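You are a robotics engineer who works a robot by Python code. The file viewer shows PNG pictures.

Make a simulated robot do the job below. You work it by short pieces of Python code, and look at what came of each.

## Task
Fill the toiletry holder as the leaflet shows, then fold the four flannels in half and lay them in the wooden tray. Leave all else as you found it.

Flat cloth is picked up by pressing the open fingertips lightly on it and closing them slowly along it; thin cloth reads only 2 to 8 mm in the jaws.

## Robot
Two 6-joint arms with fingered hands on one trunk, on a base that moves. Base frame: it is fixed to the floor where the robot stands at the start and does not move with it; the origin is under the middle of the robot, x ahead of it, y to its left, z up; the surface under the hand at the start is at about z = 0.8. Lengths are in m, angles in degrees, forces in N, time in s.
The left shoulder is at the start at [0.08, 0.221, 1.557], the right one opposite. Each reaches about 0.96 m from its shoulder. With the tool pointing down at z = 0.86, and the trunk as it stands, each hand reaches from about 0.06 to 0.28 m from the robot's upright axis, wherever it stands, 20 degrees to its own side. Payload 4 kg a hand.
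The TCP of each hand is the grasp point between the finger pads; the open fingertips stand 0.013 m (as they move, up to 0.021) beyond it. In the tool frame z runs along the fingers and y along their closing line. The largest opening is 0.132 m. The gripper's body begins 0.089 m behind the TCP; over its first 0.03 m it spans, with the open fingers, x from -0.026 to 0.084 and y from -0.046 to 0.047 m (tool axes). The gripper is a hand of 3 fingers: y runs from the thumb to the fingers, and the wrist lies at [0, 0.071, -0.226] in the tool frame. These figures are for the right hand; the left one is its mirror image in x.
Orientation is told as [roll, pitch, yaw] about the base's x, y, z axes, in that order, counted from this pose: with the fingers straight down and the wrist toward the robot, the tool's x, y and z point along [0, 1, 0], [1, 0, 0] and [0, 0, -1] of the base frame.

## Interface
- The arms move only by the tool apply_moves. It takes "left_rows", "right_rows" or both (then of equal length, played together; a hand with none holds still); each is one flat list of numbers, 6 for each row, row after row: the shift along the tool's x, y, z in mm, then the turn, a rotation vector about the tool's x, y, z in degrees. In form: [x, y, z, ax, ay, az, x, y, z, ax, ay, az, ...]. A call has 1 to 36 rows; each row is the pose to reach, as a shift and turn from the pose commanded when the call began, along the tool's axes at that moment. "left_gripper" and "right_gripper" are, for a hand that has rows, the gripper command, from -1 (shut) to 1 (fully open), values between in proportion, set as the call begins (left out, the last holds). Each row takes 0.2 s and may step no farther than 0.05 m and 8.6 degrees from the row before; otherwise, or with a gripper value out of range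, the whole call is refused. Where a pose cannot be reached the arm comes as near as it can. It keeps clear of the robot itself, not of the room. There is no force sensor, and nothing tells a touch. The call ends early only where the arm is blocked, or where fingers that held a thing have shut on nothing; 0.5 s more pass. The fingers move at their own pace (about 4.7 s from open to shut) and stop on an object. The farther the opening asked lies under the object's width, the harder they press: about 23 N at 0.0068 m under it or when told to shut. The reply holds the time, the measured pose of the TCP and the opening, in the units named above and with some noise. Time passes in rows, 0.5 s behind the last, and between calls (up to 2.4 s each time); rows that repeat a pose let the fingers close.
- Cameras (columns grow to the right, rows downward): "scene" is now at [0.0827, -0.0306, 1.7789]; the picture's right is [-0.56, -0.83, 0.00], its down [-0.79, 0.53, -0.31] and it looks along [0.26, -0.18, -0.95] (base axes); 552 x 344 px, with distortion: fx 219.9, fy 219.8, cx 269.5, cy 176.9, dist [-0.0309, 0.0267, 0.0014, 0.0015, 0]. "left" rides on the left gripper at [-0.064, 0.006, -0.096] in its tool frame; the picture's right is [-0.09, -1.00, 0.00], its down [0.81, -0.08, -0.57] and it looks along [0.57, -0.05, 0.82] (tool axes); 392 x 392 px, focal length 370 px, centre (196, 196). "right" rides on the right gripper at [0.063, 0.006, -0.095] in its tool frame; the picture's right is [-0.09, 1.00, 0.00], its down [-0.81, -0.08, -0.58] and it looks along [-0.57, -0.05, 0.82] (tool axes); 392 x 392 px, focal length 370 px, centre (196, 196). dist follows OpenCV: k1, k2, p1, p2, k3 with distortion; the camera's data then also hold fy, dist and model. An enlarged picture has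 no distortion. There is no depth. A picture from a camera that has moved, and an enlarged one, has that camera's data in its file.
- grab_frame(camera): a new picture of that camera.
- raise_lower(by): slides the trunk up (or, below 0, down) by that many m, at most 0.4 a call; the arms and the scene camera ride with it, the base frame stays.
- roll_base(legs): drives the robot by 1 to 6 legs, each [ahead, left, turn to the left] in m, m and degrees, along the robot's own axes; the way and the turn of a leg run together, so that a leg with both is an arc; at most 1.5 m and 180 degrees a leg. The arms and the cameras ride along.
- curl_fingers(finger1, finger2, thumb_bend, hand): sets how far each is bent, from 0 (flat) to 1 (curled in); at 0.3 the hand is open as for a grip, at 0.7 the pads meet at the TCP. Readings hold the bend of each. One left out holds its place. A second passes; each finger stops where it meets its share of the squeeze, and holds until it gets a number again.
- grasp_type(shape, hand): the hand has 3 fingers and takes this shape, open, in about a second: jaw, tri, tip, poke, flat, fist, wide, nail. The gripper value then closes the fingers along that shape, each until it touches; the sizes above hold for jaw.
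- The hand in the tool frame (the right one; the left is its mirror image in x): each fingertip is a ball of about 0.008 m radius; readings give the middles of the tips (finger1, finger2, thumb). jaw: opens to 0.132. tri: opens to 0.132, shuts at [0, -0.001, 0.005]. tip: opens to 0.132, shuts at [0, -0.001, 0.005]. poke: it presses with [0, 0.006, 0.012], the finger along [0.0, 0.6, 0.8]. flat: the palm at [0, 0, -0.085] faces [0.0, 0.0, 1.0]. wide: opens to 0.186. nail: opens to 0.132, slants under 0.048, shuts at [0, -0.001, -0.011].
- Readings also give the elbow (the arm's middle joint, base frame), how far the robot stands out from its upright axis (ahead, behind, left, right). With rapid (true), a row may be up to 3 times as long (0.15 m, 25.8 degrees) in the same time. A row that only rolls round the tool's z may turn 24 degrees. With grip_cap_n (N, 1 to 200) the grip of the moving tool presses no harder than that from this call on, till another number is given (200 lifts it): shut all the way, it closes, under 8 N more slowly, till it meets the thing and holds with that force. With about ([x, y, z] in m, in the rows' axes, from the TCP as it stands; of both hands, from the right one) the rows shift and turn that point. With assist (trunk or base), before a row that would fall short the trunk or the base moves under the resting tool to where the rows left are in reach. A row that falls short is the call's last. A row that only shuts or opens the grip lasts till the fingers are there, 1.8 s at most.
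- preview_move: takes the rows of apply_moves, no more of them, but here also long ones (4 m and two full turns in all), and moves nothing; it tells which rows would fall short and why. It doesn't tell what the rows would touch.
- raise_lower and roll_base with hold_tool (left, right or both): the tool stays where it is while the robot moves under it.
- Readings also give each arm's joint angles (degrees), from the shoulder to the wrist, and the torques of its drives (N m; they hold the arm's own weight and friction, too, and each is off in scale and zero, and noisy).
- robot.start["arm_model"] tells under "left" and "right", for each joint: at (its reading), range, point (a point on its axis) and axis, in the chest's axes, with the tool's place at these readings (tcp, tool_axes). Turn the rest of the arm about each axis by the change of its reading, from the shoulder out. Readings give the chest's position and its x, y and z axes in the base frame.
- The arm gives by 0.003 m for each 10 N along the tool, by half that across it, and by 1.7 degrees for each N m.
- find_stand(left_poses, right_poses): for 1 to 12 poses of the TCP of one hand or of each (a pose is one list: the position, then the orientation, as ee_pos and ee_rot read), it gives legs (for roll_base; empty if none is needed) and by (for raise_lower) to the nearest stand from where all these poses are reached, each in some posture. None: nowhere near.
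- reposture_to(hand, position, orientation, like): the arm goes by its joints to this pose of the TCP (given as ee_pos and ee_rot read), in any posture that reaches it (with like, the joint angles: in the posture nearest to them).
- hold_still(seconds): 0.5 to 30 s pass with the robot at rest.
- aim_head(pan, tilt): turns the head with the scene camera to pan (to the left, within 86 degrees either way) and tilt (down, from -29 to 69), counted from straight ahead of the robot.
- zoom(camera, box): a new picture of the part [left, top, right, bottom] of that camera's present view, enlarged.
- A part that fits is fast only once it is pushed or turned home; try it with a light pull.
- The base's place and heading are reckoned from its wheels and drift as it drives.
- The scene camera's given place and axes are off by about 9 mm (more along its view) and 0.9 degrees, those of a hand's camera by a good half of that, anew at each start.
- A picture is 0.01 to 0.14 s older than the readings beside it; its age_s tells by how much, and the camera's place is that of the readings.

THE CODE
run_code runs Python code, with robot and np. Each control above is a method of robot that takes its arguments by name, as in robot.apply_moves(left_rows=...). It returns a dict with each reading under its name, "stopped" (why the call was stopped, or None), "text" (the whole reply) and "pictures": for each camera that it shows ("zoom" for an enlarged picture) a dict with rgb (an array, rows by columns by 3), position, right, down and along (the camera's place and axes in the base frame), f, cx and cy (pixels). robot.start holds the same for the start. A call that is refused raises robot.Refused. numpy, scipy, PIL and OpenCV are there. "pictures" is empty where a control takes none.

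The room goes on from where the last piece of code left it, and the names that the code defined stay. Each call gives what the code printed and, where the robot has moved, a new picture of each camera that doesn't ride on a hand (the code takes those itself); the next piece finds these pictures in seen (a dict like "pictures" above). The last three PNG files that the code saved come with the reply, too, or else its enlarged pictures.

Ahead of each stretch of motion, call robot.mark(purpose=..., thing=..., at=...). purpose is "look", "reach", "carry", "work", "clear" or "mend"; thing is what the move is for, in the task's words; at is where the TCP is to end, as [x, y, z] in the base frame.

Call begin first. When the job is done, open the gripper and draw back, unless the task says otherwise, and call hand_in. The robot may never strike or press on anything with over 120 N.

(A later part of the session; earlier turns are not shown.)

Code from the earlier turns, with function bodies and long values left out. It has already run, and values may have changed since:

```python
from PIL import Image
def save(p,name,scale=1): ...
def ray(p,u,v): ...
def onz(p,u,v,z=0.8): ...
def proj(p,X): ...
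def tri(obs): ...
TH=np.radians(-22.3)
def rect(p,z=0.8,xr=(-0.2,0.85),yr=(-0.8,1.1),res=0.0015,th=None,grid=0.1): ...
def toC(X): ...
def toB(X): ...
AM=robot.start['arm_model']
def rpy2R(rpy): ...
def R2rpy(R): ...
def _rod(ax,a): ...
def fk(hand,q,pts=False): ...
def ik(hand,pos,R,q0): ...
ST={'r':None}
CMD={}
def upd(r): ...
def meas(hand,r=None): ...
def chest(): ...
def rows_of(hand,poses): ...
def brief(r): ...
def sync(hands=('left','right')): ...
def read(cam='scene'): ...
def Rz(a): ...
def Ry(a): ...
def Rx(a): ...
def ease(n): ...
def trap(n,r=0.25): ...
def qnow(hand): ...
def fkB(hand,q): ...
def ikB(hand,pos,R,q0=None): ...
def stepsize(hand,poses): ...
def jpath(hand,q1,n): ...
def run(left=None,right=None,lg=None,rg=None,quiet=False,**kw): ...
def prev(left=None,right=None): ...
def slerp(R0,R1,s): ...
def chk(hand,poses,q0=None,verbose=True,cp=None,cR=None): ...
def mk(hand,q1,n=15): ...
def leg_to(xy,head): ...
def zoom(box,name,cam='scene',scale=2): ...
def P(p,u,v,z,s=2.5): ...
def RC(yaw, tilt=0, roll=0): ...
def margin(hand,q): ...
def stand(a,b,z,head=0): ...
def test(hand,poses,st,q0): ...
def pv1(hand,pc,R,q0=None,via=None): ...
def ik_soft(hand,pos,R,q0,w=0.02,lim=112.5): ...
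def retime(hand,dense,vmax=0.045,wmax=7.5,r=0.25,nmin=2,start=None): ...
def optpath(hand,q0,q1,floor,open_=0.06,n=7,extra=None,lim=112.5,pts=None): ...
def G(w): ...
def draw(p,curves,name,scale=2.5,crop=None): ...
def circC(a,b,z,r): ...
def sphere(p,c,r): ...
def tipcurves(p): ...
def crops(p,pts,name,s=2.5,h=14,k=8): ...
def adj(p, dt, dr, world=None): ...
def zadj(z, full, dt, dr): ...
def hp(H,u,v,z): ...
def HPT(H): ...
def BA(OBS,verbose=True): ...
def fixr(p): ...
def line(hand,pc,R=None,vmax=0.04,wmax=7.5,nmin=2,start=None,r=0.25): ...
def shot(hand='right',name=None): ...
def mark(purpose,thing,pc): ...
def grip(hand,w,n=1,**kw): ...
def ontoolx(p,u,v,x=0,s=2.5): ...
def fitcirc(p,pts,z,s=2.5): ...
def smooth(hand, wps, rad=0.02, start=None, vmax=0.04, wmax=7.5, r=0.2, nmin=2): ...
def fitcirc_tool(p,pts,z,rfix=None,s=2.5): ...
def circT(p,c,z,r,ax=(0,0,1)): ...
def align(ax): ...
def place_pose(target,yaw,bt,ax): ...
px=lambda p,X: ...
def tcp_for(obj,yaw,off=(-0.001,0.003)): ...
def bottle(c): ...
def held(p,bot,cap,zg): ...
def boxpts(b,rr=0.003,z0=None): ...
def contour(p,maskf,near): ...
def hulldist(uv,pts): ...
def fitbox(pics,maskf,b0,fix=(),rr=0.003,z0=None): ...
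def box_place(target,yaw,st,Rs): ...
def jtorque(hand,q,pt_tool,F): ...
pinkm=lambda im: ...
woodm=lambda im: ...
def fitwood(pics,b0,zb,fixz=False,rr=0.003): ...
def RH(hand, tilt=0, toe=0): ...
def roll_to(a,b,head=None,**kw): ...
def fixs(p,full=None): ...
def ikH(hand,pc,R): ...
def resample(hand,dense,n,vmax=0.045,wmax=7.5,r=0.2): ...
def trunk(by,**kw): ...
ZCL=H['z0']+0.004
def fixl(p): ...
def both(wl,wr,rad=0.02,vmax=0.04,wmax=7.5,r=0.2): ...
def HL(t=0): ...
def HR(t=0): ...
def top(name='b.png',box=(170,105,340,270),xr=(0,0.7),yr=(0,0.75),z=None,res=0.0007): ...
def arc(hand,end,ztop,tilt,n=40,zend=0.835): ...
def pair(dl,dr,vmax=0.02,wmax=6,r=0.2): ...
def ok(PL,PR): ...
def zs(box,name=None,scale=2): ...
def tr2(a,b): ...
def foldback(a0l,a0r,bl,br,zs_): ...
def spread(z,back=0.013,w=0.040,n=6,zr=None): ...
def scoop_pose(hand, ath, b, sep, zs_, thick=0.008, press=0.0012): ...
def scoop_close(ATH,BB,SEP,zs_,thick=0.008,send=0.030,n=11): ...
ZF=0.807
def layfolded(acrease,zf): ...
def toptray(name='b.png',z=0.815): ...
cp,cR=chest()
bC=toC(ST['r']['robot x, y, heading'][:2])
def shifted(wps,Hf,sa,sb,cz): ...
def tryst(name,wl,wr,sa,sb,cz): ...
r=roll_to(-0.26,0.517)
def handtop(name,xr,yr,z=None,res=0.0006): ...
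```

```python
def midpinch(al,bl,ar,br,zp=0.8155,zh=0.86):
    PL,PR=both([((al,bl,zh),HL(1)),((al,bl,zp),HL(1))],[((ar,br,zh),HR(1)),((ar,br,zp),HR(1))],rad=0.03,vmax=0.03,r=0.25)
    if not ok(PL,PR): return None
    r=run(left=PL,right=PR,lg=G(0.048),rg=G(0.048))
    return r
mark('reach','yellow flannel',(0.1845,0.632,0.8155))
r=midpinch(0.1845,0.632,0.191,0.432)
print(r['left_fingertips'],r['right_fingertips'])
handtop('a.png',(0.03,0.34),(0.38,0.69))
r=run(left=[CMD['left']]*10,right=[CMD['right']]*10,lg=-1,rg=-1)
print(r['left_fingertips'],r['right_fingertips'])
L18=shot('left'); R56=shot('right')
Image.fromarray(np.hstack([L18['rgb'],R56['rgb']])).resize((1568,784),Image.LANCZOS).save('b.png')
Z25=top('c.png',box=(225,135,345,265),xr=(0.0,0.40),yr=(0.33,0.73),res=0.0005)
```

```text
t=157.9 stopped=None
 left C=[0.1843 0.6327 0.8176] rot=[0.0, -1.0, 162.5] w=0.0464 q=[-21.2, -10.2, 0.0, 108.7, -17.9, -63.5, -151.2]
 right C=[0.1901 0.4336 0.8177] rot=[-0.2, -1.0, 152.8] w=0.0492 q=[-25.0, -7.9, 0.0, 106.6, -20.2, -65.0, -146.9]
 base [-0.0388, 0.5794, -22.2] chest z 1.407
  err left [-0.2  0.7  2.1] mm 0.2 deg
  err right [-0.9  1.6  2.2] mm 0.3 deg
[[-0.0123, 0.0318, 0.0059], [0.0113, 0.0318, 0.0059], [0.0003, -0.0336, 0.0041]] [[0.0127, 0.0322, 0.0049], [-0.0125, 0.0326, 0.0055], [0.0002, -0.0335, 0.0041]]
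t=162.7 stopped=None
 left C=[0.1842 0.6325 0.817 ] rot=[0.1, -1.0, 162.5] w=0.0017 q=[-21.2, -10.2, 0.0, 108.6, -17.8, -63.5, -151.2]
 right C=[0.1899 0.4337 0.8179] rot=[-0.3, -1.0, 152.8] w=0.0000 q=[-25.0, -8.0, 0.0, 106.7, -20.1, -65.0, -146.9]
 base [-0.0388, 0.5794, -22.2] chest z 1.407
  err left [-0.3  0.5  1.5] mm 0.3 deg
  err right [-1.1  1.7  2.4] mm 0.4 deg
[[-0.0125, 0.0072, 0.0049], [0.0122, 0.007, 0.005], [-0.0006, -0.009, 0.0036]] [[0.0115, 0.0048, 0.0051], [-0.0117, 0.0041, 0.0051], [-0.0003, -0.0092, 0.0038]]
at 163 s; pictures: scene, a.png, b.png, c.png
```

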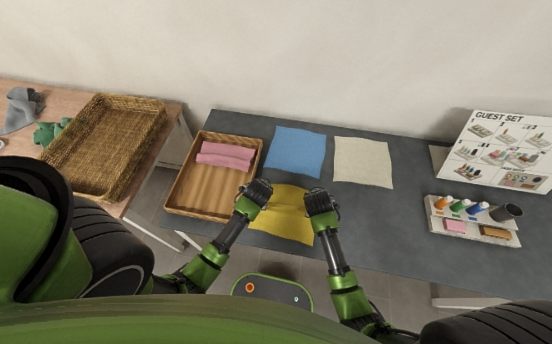

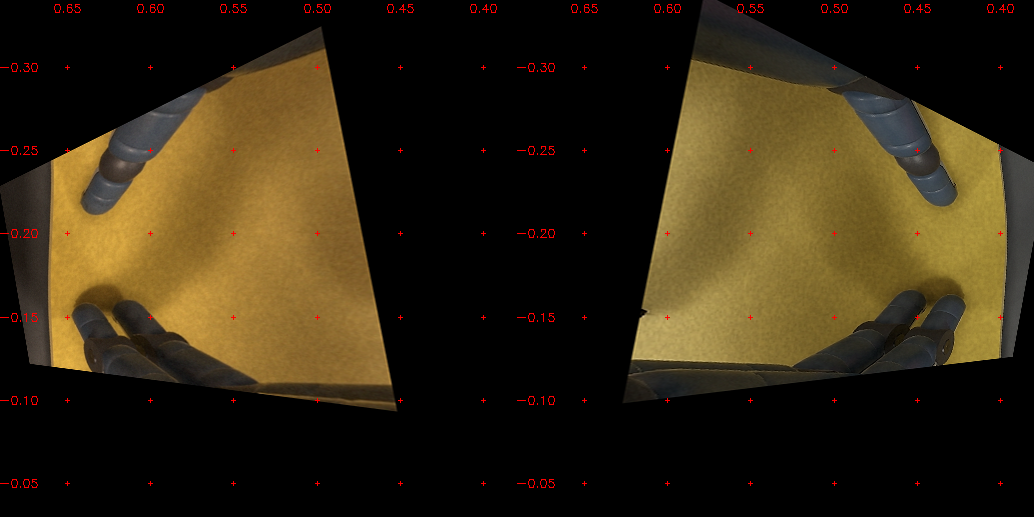

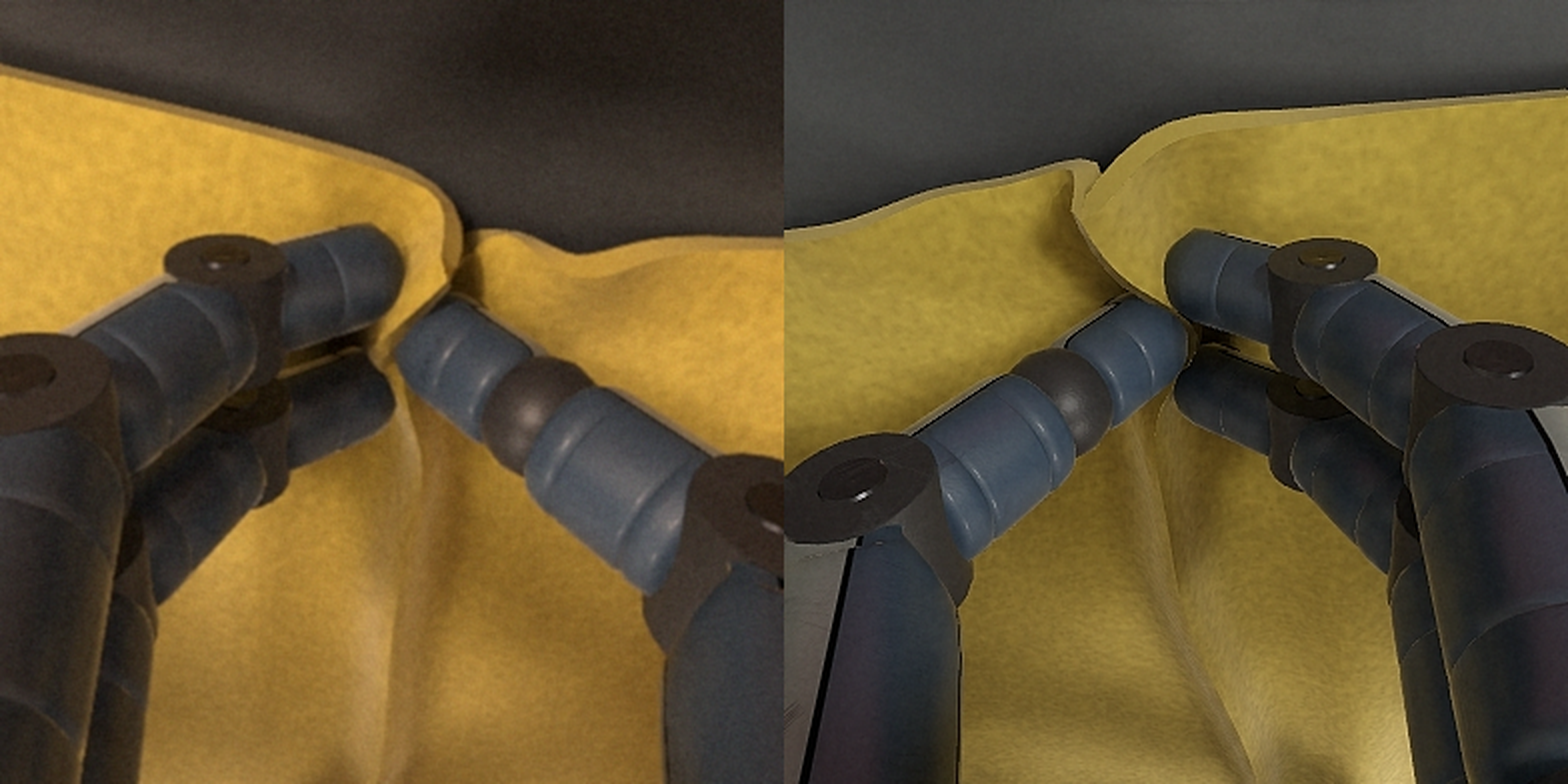

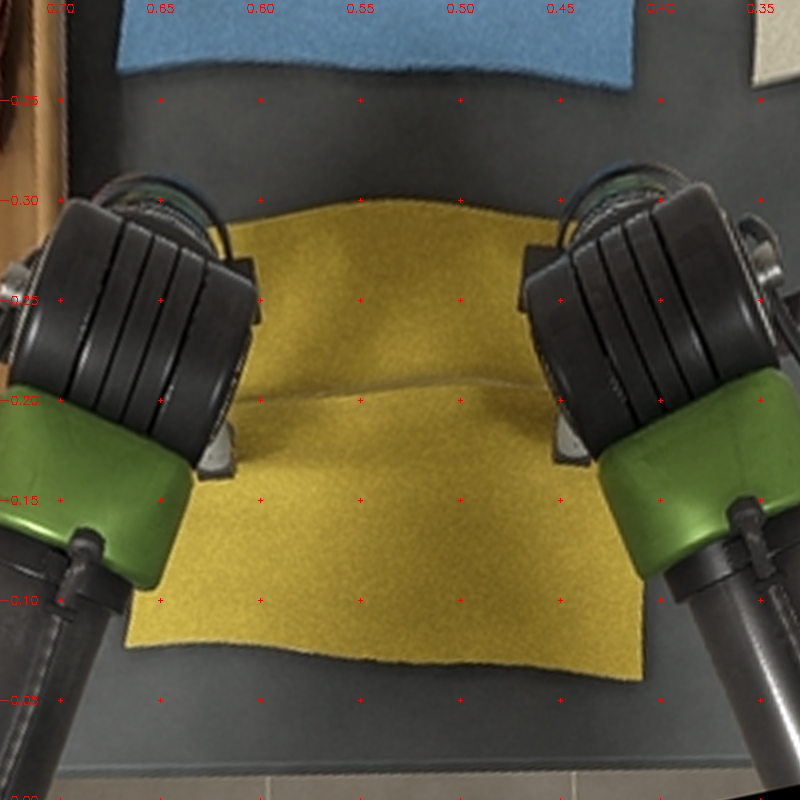

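```python
mark('mend','yellow flannel',(0.191,0.432,0.8155))
r=run(right=[CMD['right']]*7,rg=G(0.048))
print(r['right_fingertips'])
R57=shot('right','b.png')
Z26=top('c.png',box=(225,135,345,265),xr=(0.0,0.40),yr=(0.33,0.73),res=0.0005)
handtop('a.png',(0.03,0.34),(0.38,0.69));
```

```text
t=165.3 stopped=None
 left C=[0.1842 0.6325 0.817 ] rot=[0.0, -1.0, 162.5] w=0.0017 q=[-21.2, -10.2, 0.0, 108.7, -17.8, -63.5, -151.2]
 right C=[0.1901 0.4335 0.8176] rot=[-0.2, -1.0, 152.8] w=0.0503 q=[-25.0, -8.0, 0.0, 106.7, -20.2, -64.9, -146.9]
 base [-0.0388, 0.5794, -22.2] chest z 1.407
  err right [-0.9  1.5  2.1] mm 0.3 deg
[[0.0121, 0.0321, 0.0051], [-0.0124, 0.0328, 0.005], [0.0002, -0.0347, 0.0031]]
at 165 s; pictures: scene, b.png, c.png, a.png
```

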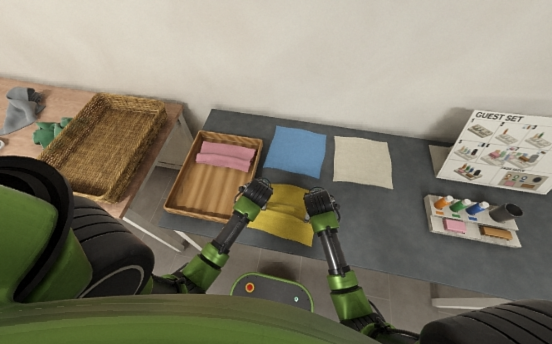

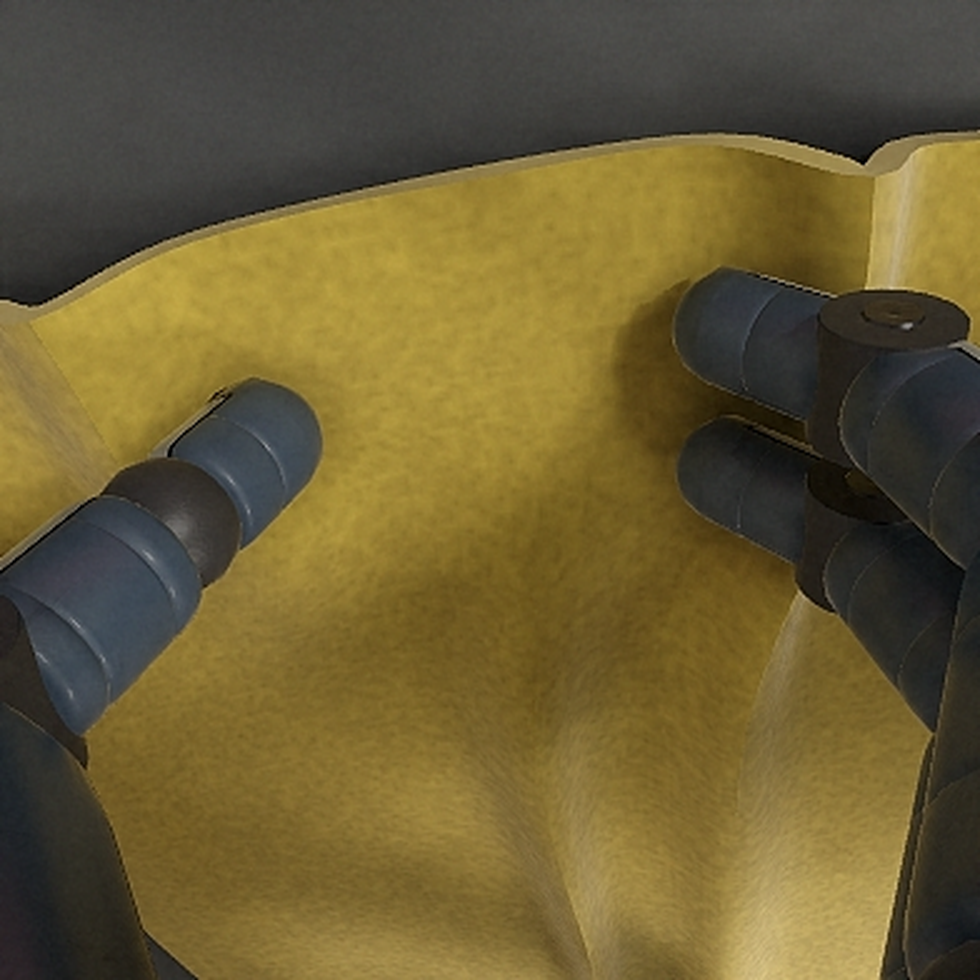

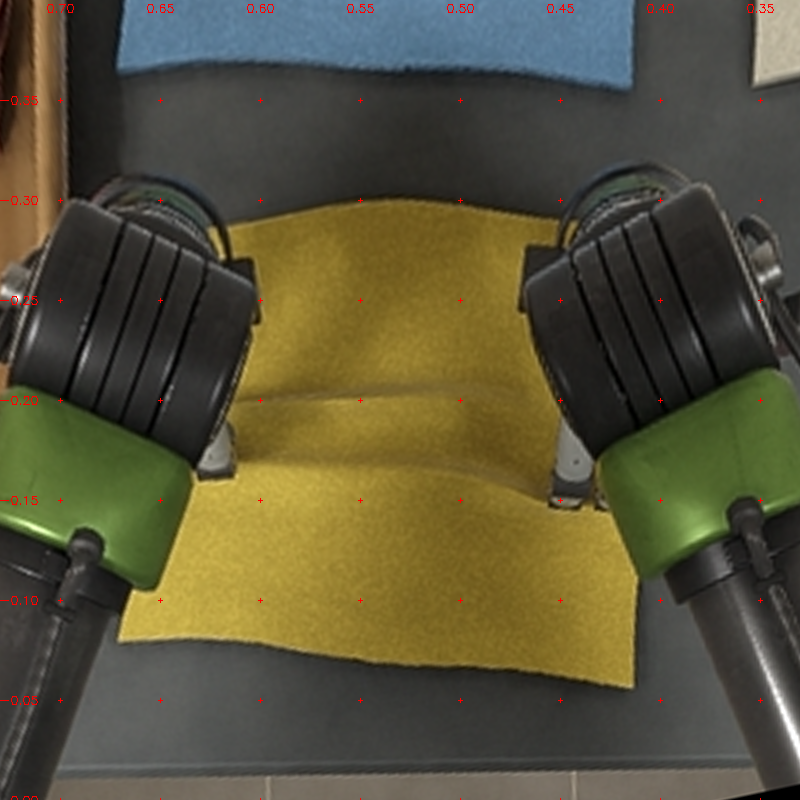

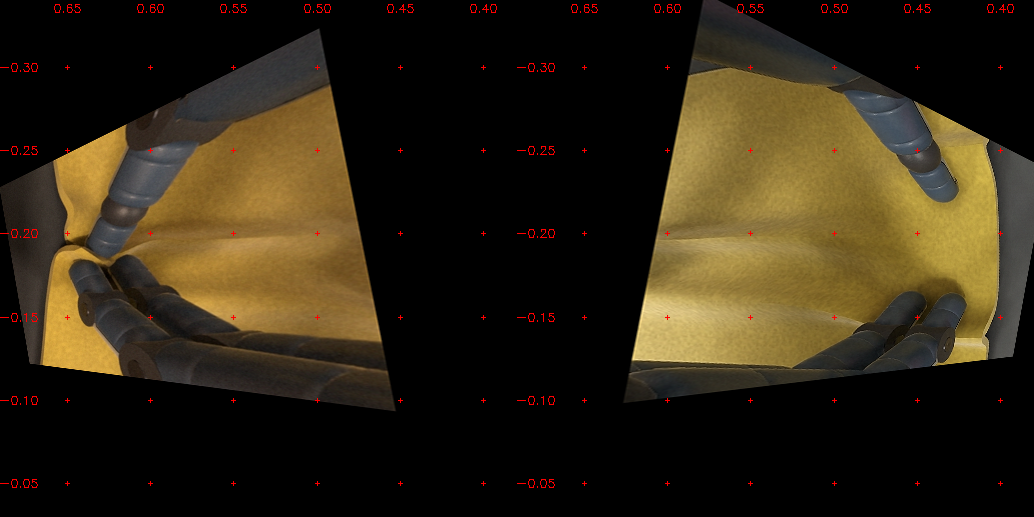

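```python
mark('mend','yellow flannel',(0.195,0.432,0.826))
PR=smooth('right',[((0.192,0.432,0.8148),HR(0.5)),((0.209,0.432,0.8148),HR(0.5)),((0.209,0.432,0.826),HR(0.5)),((0.197,0.432,0.826),HR(0.5))],rad=0.003,vmax=0.007)
r=run(right=PR)
R58=shot('right','b.png')
Z27=top('c.png',box=(225,135,345,265),xr=(0.0,0.40),yr=(0.33,0.73),res=0.0005)
handtop('a.png',(0.03,0.34),(0.38,0.69));
```

```text
t=167.3 stopped=None
 left C=[0.1841 0.6326 0.817 ] rot=[0.0, -1.0, 162.5] w=0.0017 q=[-21.2, -10.2, 0.0, 108.7, -17.8, -63.5, -151.2]
 right C=[0.1965 0.4332 0.8277] rot=[-0.4, -0.5, 152.8] w=0.0467 q=[-24.5, -7.3, 0.0, 107.7, -19.9, -65.8, -147.7]
 base [-0.0387, 0.5794, -22.2] chest z 1.407
  err right [-0.5  1.2  1.7] mm 0.5 deg
at 167 s; pictures: scene, b.png, c.png, a.png
```

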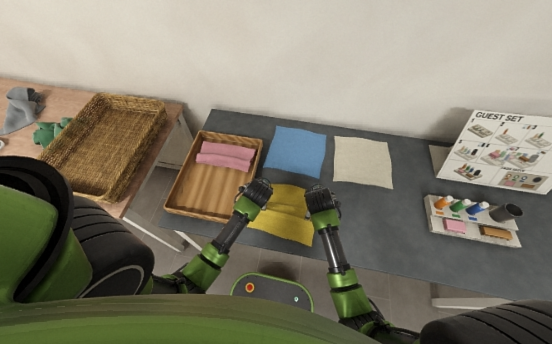

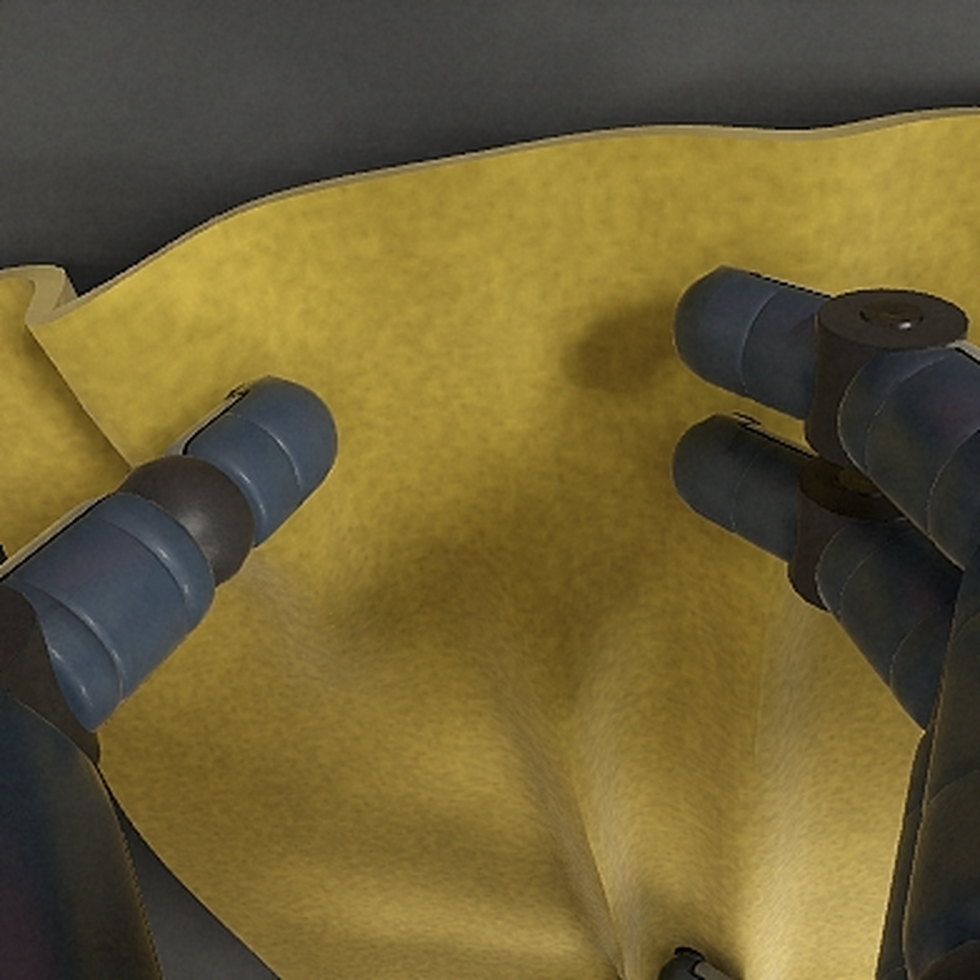

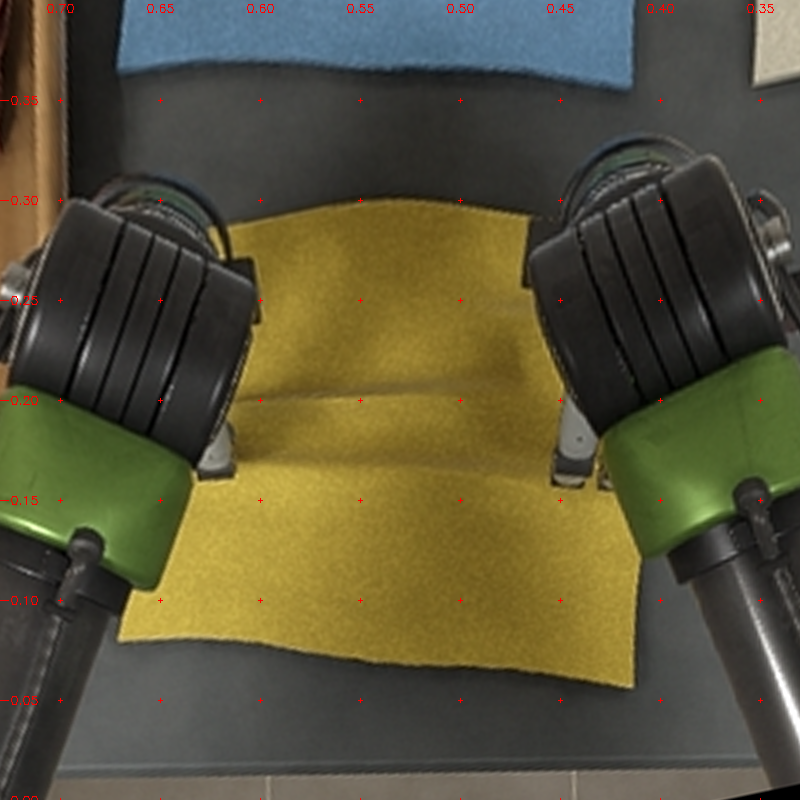

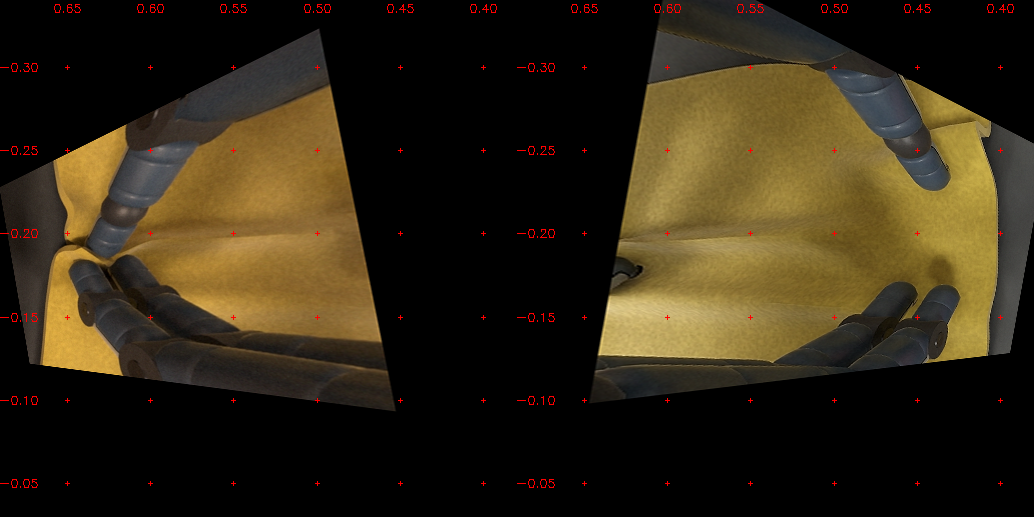

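```python
mark('mend','yellow flannel',(0.1875,0.433,0.8142))
PR=smooth('right',[((0.1875,0.433,0.823),HR(0.3)),((0.1875,0.433,0.8142),HR(0.3))],rad=0.004,vmax=0.008)
r=run(right=PR); print(r['right_fingertips'])
r=run(right=[CMD['right']]*10,rg=-1)
print(r['right_fingertips'])
R59=shot('right','b.png')
Z28=top('c.png',box=(225,135,345,265),xr=(0.0,0.40),yr=(0.33,0.73),res=0.0005)
```

```text
t=168.4 stopped=None
 left C=[0.1841 0.6326 0.8169] rot=[0.0, -1.0, 162.5] w=0.0017 q=[-21.2, -10.2, 0.0, 108.6, -17.8, -63.4, -151.2]
 right C=[0.1867 0.4349 0.8172] rot=[-0.4, -0.5, 152.8] w=0.0469 q=[-25.5, -8.6, 0.0, 107.1, -20.7, -64.4, -146.1]
 base [-0.0388, 0.5794, -22.2] chest z 1.407
  err right [-0.8  1.9  3. ] mm 0.5 deg
[[0.0121, 0.0321, 0.0051], [-0.0124, 0.0317, 0.0056], [0.0001, -0.0328, 0.0047]]
t=173.0 stopped=None
 left C=[0.1841 0.6326 0.8169] rot=[0.1, -1.0, 162.5] w=0.0017 q=[-21.2, -10.2, 0.0, 108.6, -17.8, -63.5, -151.2]
 right C=[0.1869 0.4351 0.8169] rot=[0.0, -0.4, 152.9] w=0.0017 q=[-25.8, -8.6, 0.0, 107.0, -21.2, -64.5, -145.9]
 base [-0.0388, 0.5794, -22.2] chest z 1.407
  err right [-0.6  2.1  2.7] mm 0.2 deg
[[0.0119, 0.0095, 0.0027], [-0.0116, 0.0058, 0.0049], [-0.0003, -0.0072, 0.0025]]
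at 174 s; pictures: scene, b.png, c.png
```

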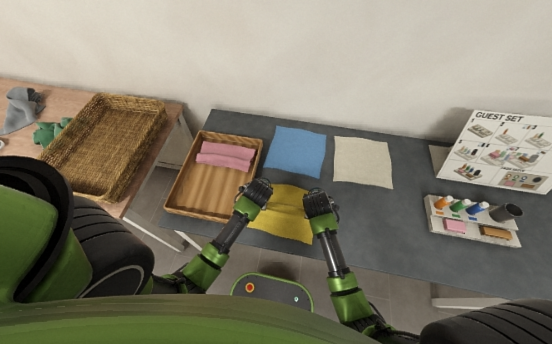

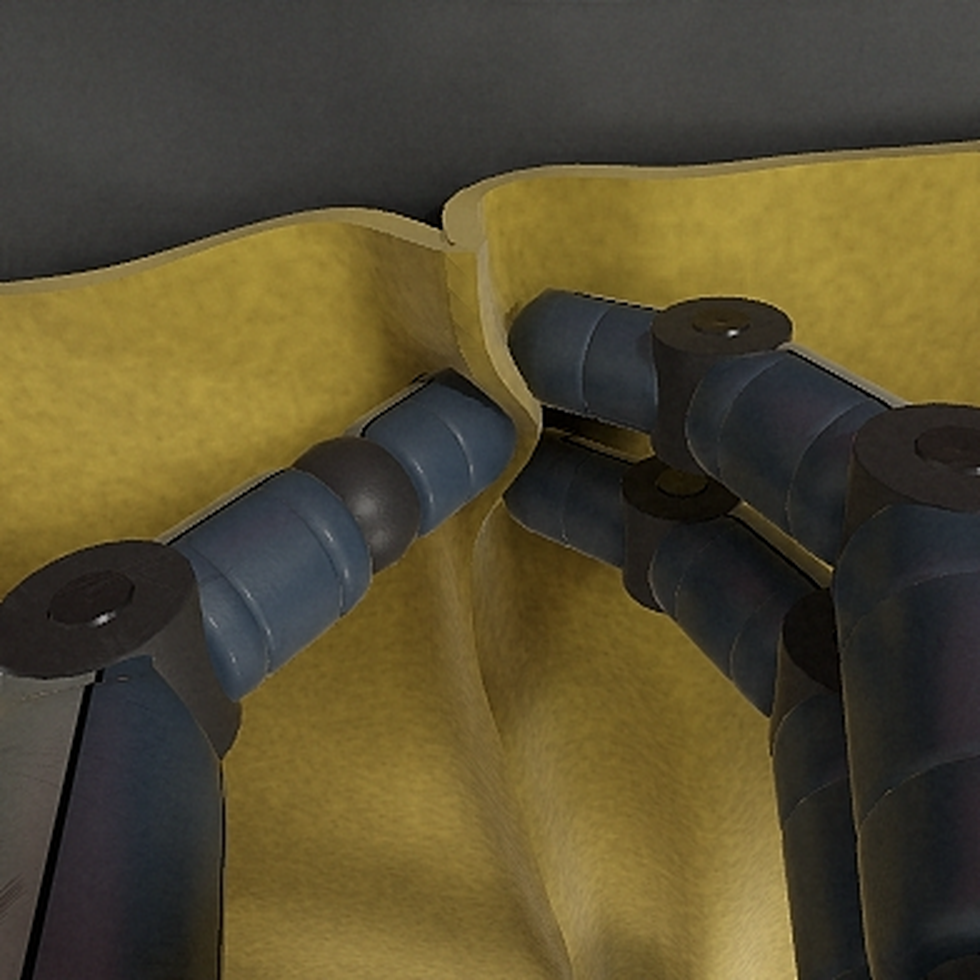

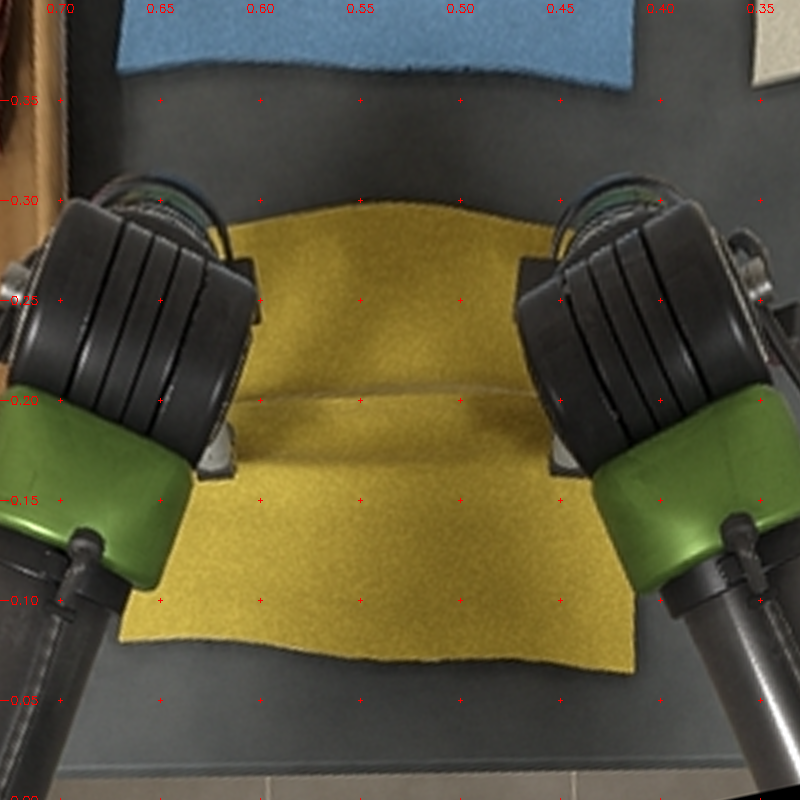

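```python
mark('work','yellow flannel',(0.27,0.632,0.995))
PL,PR=both([((0.1845,0.632,0.835),HL(0.5)),((0.186,0.632,0.965),HL(0)),((0.27,0.632,0.995),HL(0))],
           [((0.1875,0.433,0.835),HR(0.3)),((0.187,0.433,0.965),HR(0)),((0.27,0.433,0.995),HR(0))],rad=[0.005,0.035],vmax=0.022,r=0.3)
if ok(PL,PR): r=run(left=PL,right=PR)
L19=shot('left'); R60=shot('right')
Image.fromarray(np.hstack([L19['rgb'],R60['rgb']])).resize((1568,784),Image.LANCZOS).save('b.png')
Z29=zs((230,120,350,240),'c.png')
```

```text
t=177.2 stopped=None
 left C=[0.27   0.6328 0.9959] rot=[0.0, -0.1, 162.5] w=0.0015 q=[-17.0, 9.2, 0.0, 118.5, -13.7, -89.8, -163.0]
 right C=[0.269  0.4344 0.9969] rot=[-0.2, 0.0, 152.8] w=0.0017 q=[-20.6, 10.2, 0.0, 117.4, -16.1, -90.3, -159.8]
 base [-0.0388, 0.5794, -22.2] chest z 1.407
  err left [-0.   0.8  0.9] mm 0.2 deg
  err right [-1.   1.4  1.9] mm 0.2 deg
at 177 s; pictures: scene, b.png, c.png
```

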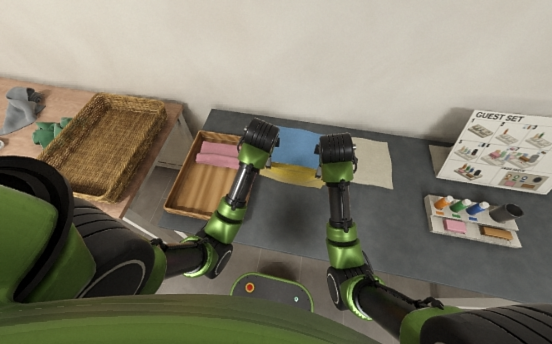

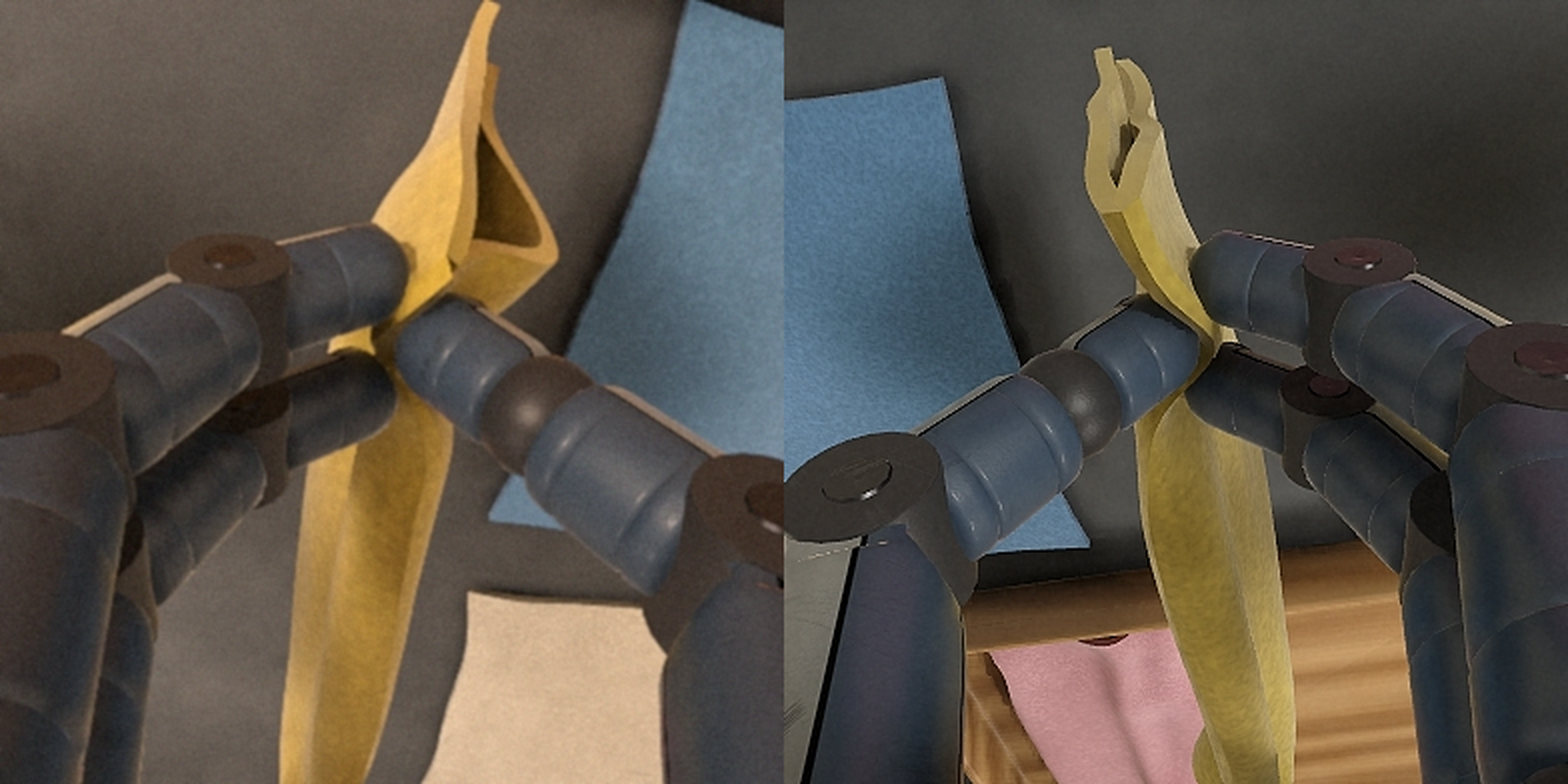

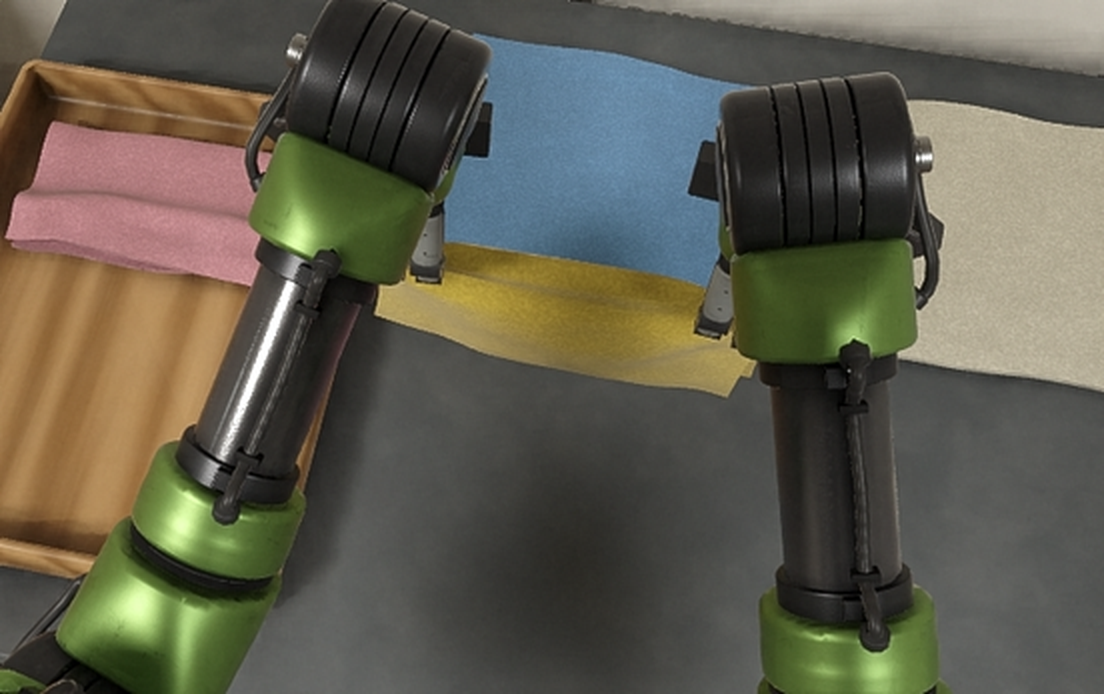

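```python
def ona(pic,u,v,a,s=1.0):
    o,d=ray(pic,(u+.5)/s-.5,(v+.5)/s-.5); o=toC(o); d=np.array(d); d=np.array([d[0]*np.cos(TH)+d[1]*np.sin(TH),-d[0]*np.sin(TH)+d[1]*np.cos(TH),d[2]])
    return (o+d*(a-o[0])/d[0]).round(4)
print(Z29['rgb'].shape)
sc=1104/Z29['rgb'].shape[1]
lows=[ona(Z29,u,v,0.267,sc) for u,v in ((376,315),(500,358),(640,387),(727,396),(752,374))]
print(lows)
if min(p_[2] for p_ in lows)>0.853:
    mark('carry','yellow flannel',(0.27,0.953,0.995))
    r=roll_to(-0.258,0.848); print(brief(r))
    Z30=toptray('a.png',z=0.81)
```

```text
(347, 552, 3)
[array([0.267 , 0.6595, 0.9063]), array([0.267 , 0.572 , 0.8784]), array([0.267 , 0.4735, 0.8746]), array([0.267 , 0.4157, 0.8849]), array([0.267 , 0.4067, 0.9206])]
base C [-0.2556  0.8476] -22.2 None
t=179.7 stopped=None
 left C=[0.2688 0.957  0.9962] rot=[-0.1, -0.1, 162.5] w=0.0015 q=[-17.0, 9.3, 0.0, 118.5, -13.7, -89.8, -163.0]
 right C=[0.2676 0.7586 0.9967] rot=[-0.3, 0.1, 152.8] w=0.0017 q=[-20.6, 10.1, 0.0, 117.5, -16.1, -90.3, -159.8]
 base [0.0851, 0.8812, -22.2] chest z 1.407
at 180 s; pictures: scene, a.png
```

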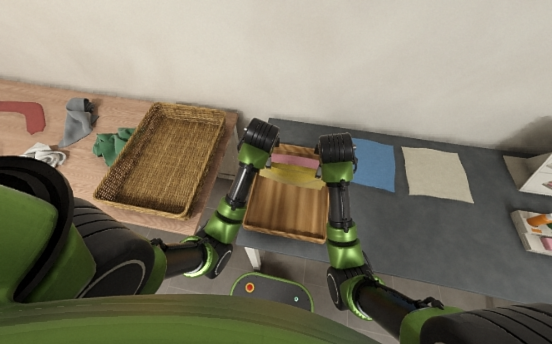

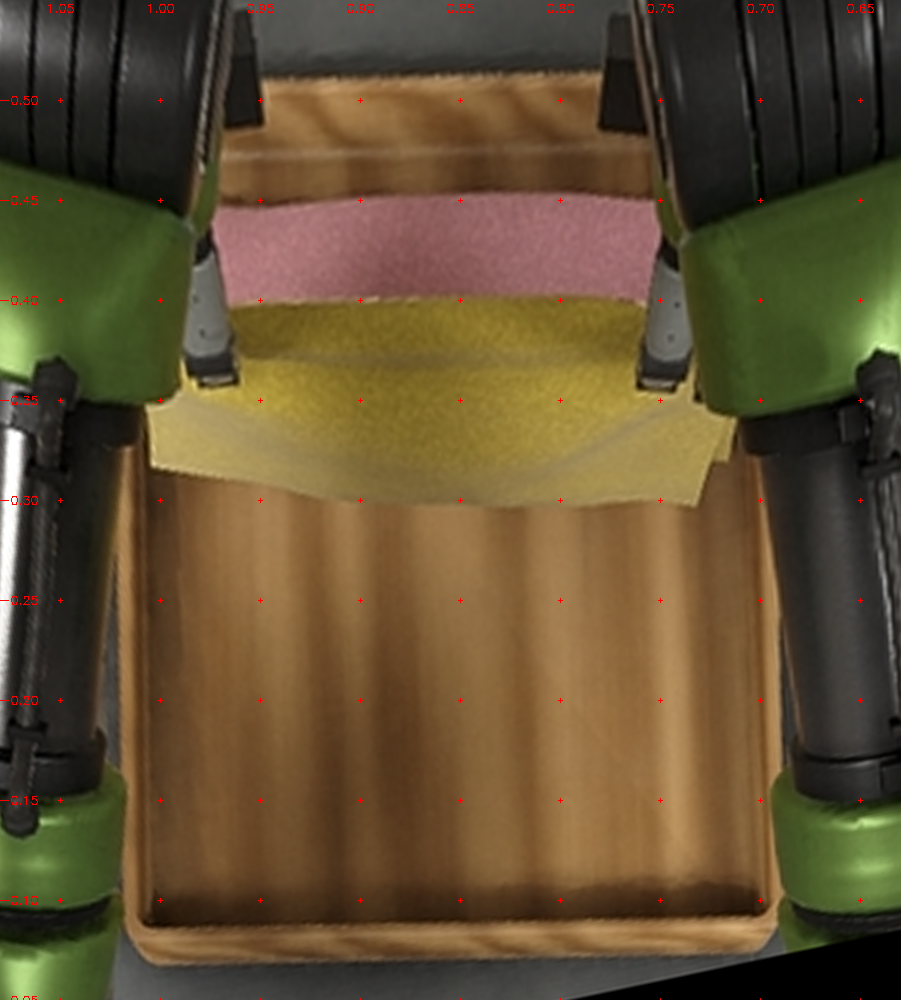

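```python
R60c=fixr(R60); L19c=fixl(L19)
print('right near',tr2((Z29,727,396,2),(R60c,346,60,2)))
print('right far',tr2((Z29,752,374,2),(R60c,319,48,2)))
print('left near',tr2((Z29,376,315,2),(L19c,487,3,2)))
print('left far?',tr2((Z29,376,315,2),(L19c,492,68,2)))
z_=zs((255,150,335,200),'a.png',scale=2.5)
L20=shot('left'); R61=shot('right')
Image.fromarray(np.hstack([L20['rgb'][:200,130:330],R61['rgb'][:200,90:290]])).resize((1600,800),Image.LANCZOS).save('b.png')
```

```text
right near (array([0.2824, 0.4122, 0.8577]), np.float64(0.0009))
right far (array([0.2856, 0.4021, 0.8894]), np.float64(0.0011))
left near (array([0.2923, 0.6687, 0.8595]), np.float64(0.0015))
left far? (array([0.2906, 0.6607, 0.873 ]), np.float64(0.0064))
at 180 s; pictures: a.png, b.png
```

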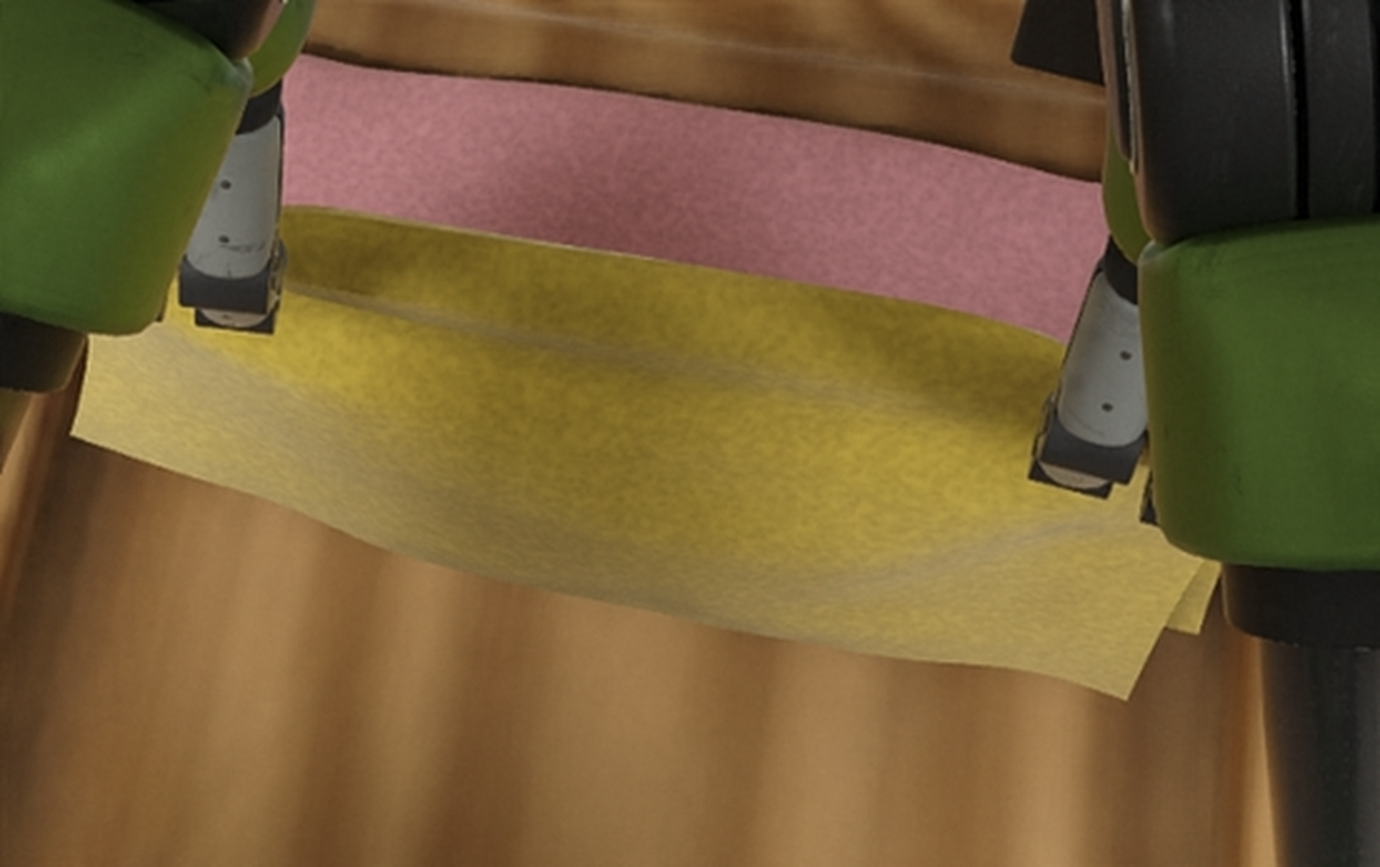

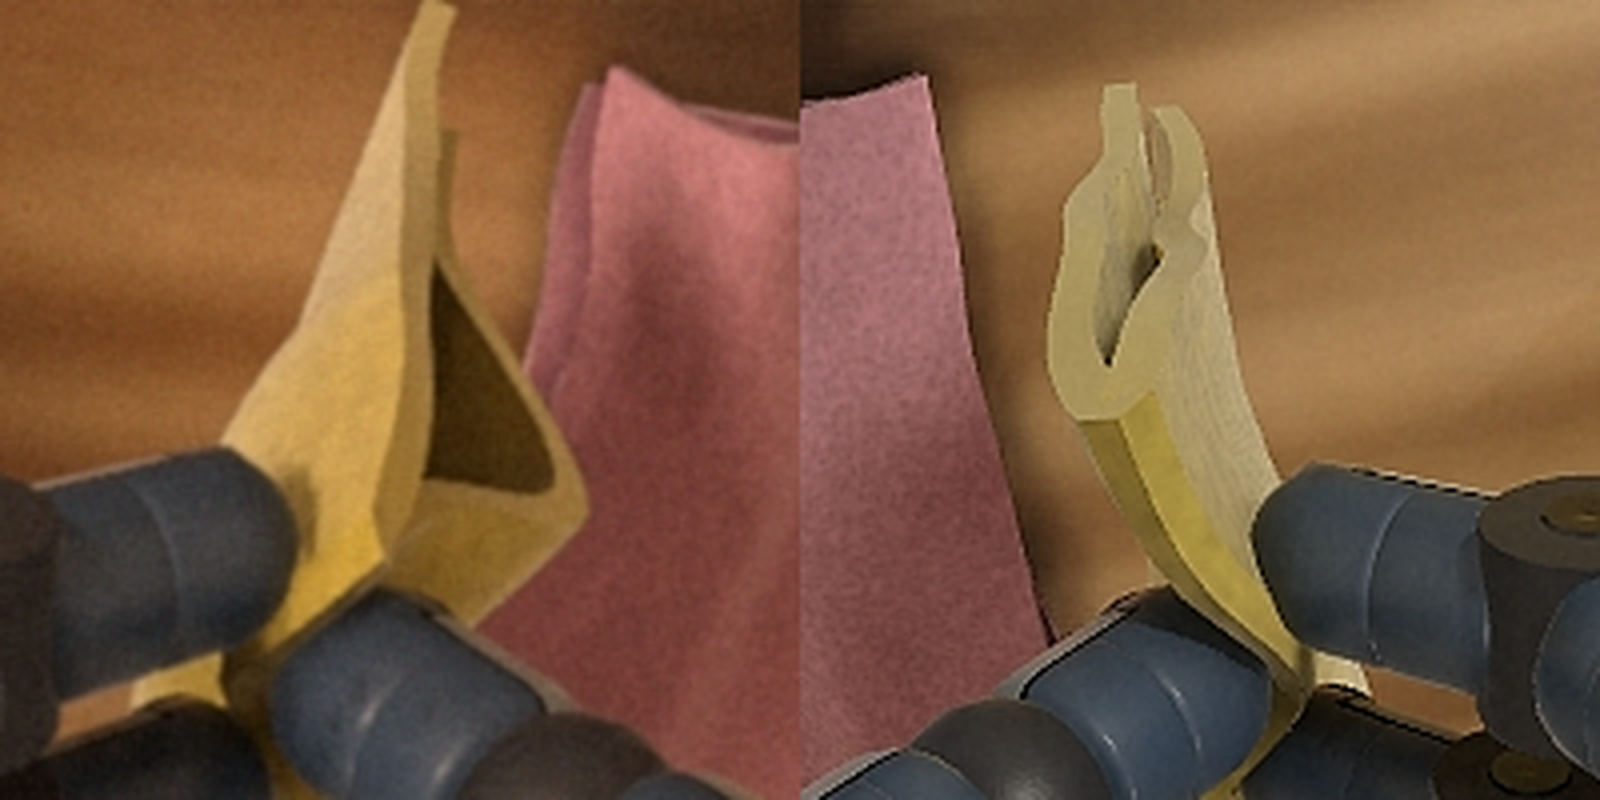

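```python
BLt,BRt=0.953,0.7545
def drape_in(aedge,zf,hang=0.138,tend=-18,bl=None,br=None,hend=0.031):
    # free edges land at a=aedge, the crease comes toward the robot
    def W(b,Hf): return [((aedge-0.014,b,zf+hang+0.012),Hf(-4)),((aedge-0.075,b,zf+0.087),Hf(-11)),((aedge-hang+0.008,b,zf+hend),Hf(tend))]
    return both(W(bl or BLt,HL),W(br or BRt,HR),rad=[0.015,0.02],vmax=0.018,r=0.25)
mark('carry','yellow flannel',(0.168,BLt,0.838))
PL,PR=drape_in(0.298,ZF)
chk('left',PL); chk('right',PR)
if ok(PL,PR): r=run(left=PL,right=PR)
L21=shot('left'); R62=shot('right')
Image.fromarray(np.hstack([L21['rgb'],R62['rgb']])).resize((1568,784),Image.LANCZOS).save('b.png')
Z31=toptray('a.png',z=0.815)
```

```text
left worst 0.0000 min [ -29.  -21.    0.  114.  -38.  -89. -163.] max [ -17.    9.    0.  117.  -14.  -48. -131.] maxstep [1. 3. 0. 1. 3. 4. 4.]
right worst 0.0000 min [ -33.  -20.    0.  113.  -41.  -89. -160.] max [ -20.   10.    0.  116.  -16.  -51. -127.] maxstep [2. 3. 0. 1. 3. 4. 4.]
t=184.5 stopped=None
 left C=[0.1674 0.9561 0.8391] rot=[1.8, 17.9, 162.8] w=0.0017 q=[-29.3, -22.0, 0.0, 116.1, -38.3, -47.6, -131.3]
 right C=[0.1672 0.7573 0.8402] rot=[-2.0, 17.9, 152.3] w=0.0017 q=[-33.3, -20.5, 0.0, 115.3, -41.1, -51.0, -127.1]
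 base [0.0854, 0.8816, -22.2] chest z 1.407
  err left [-0.6  3.1  1.1] mm 0.3 deg
  err right [-0.8  2.8  2.2] mm 0.4 deg
at 185 s; pictures: scene, b.png, a.png
```

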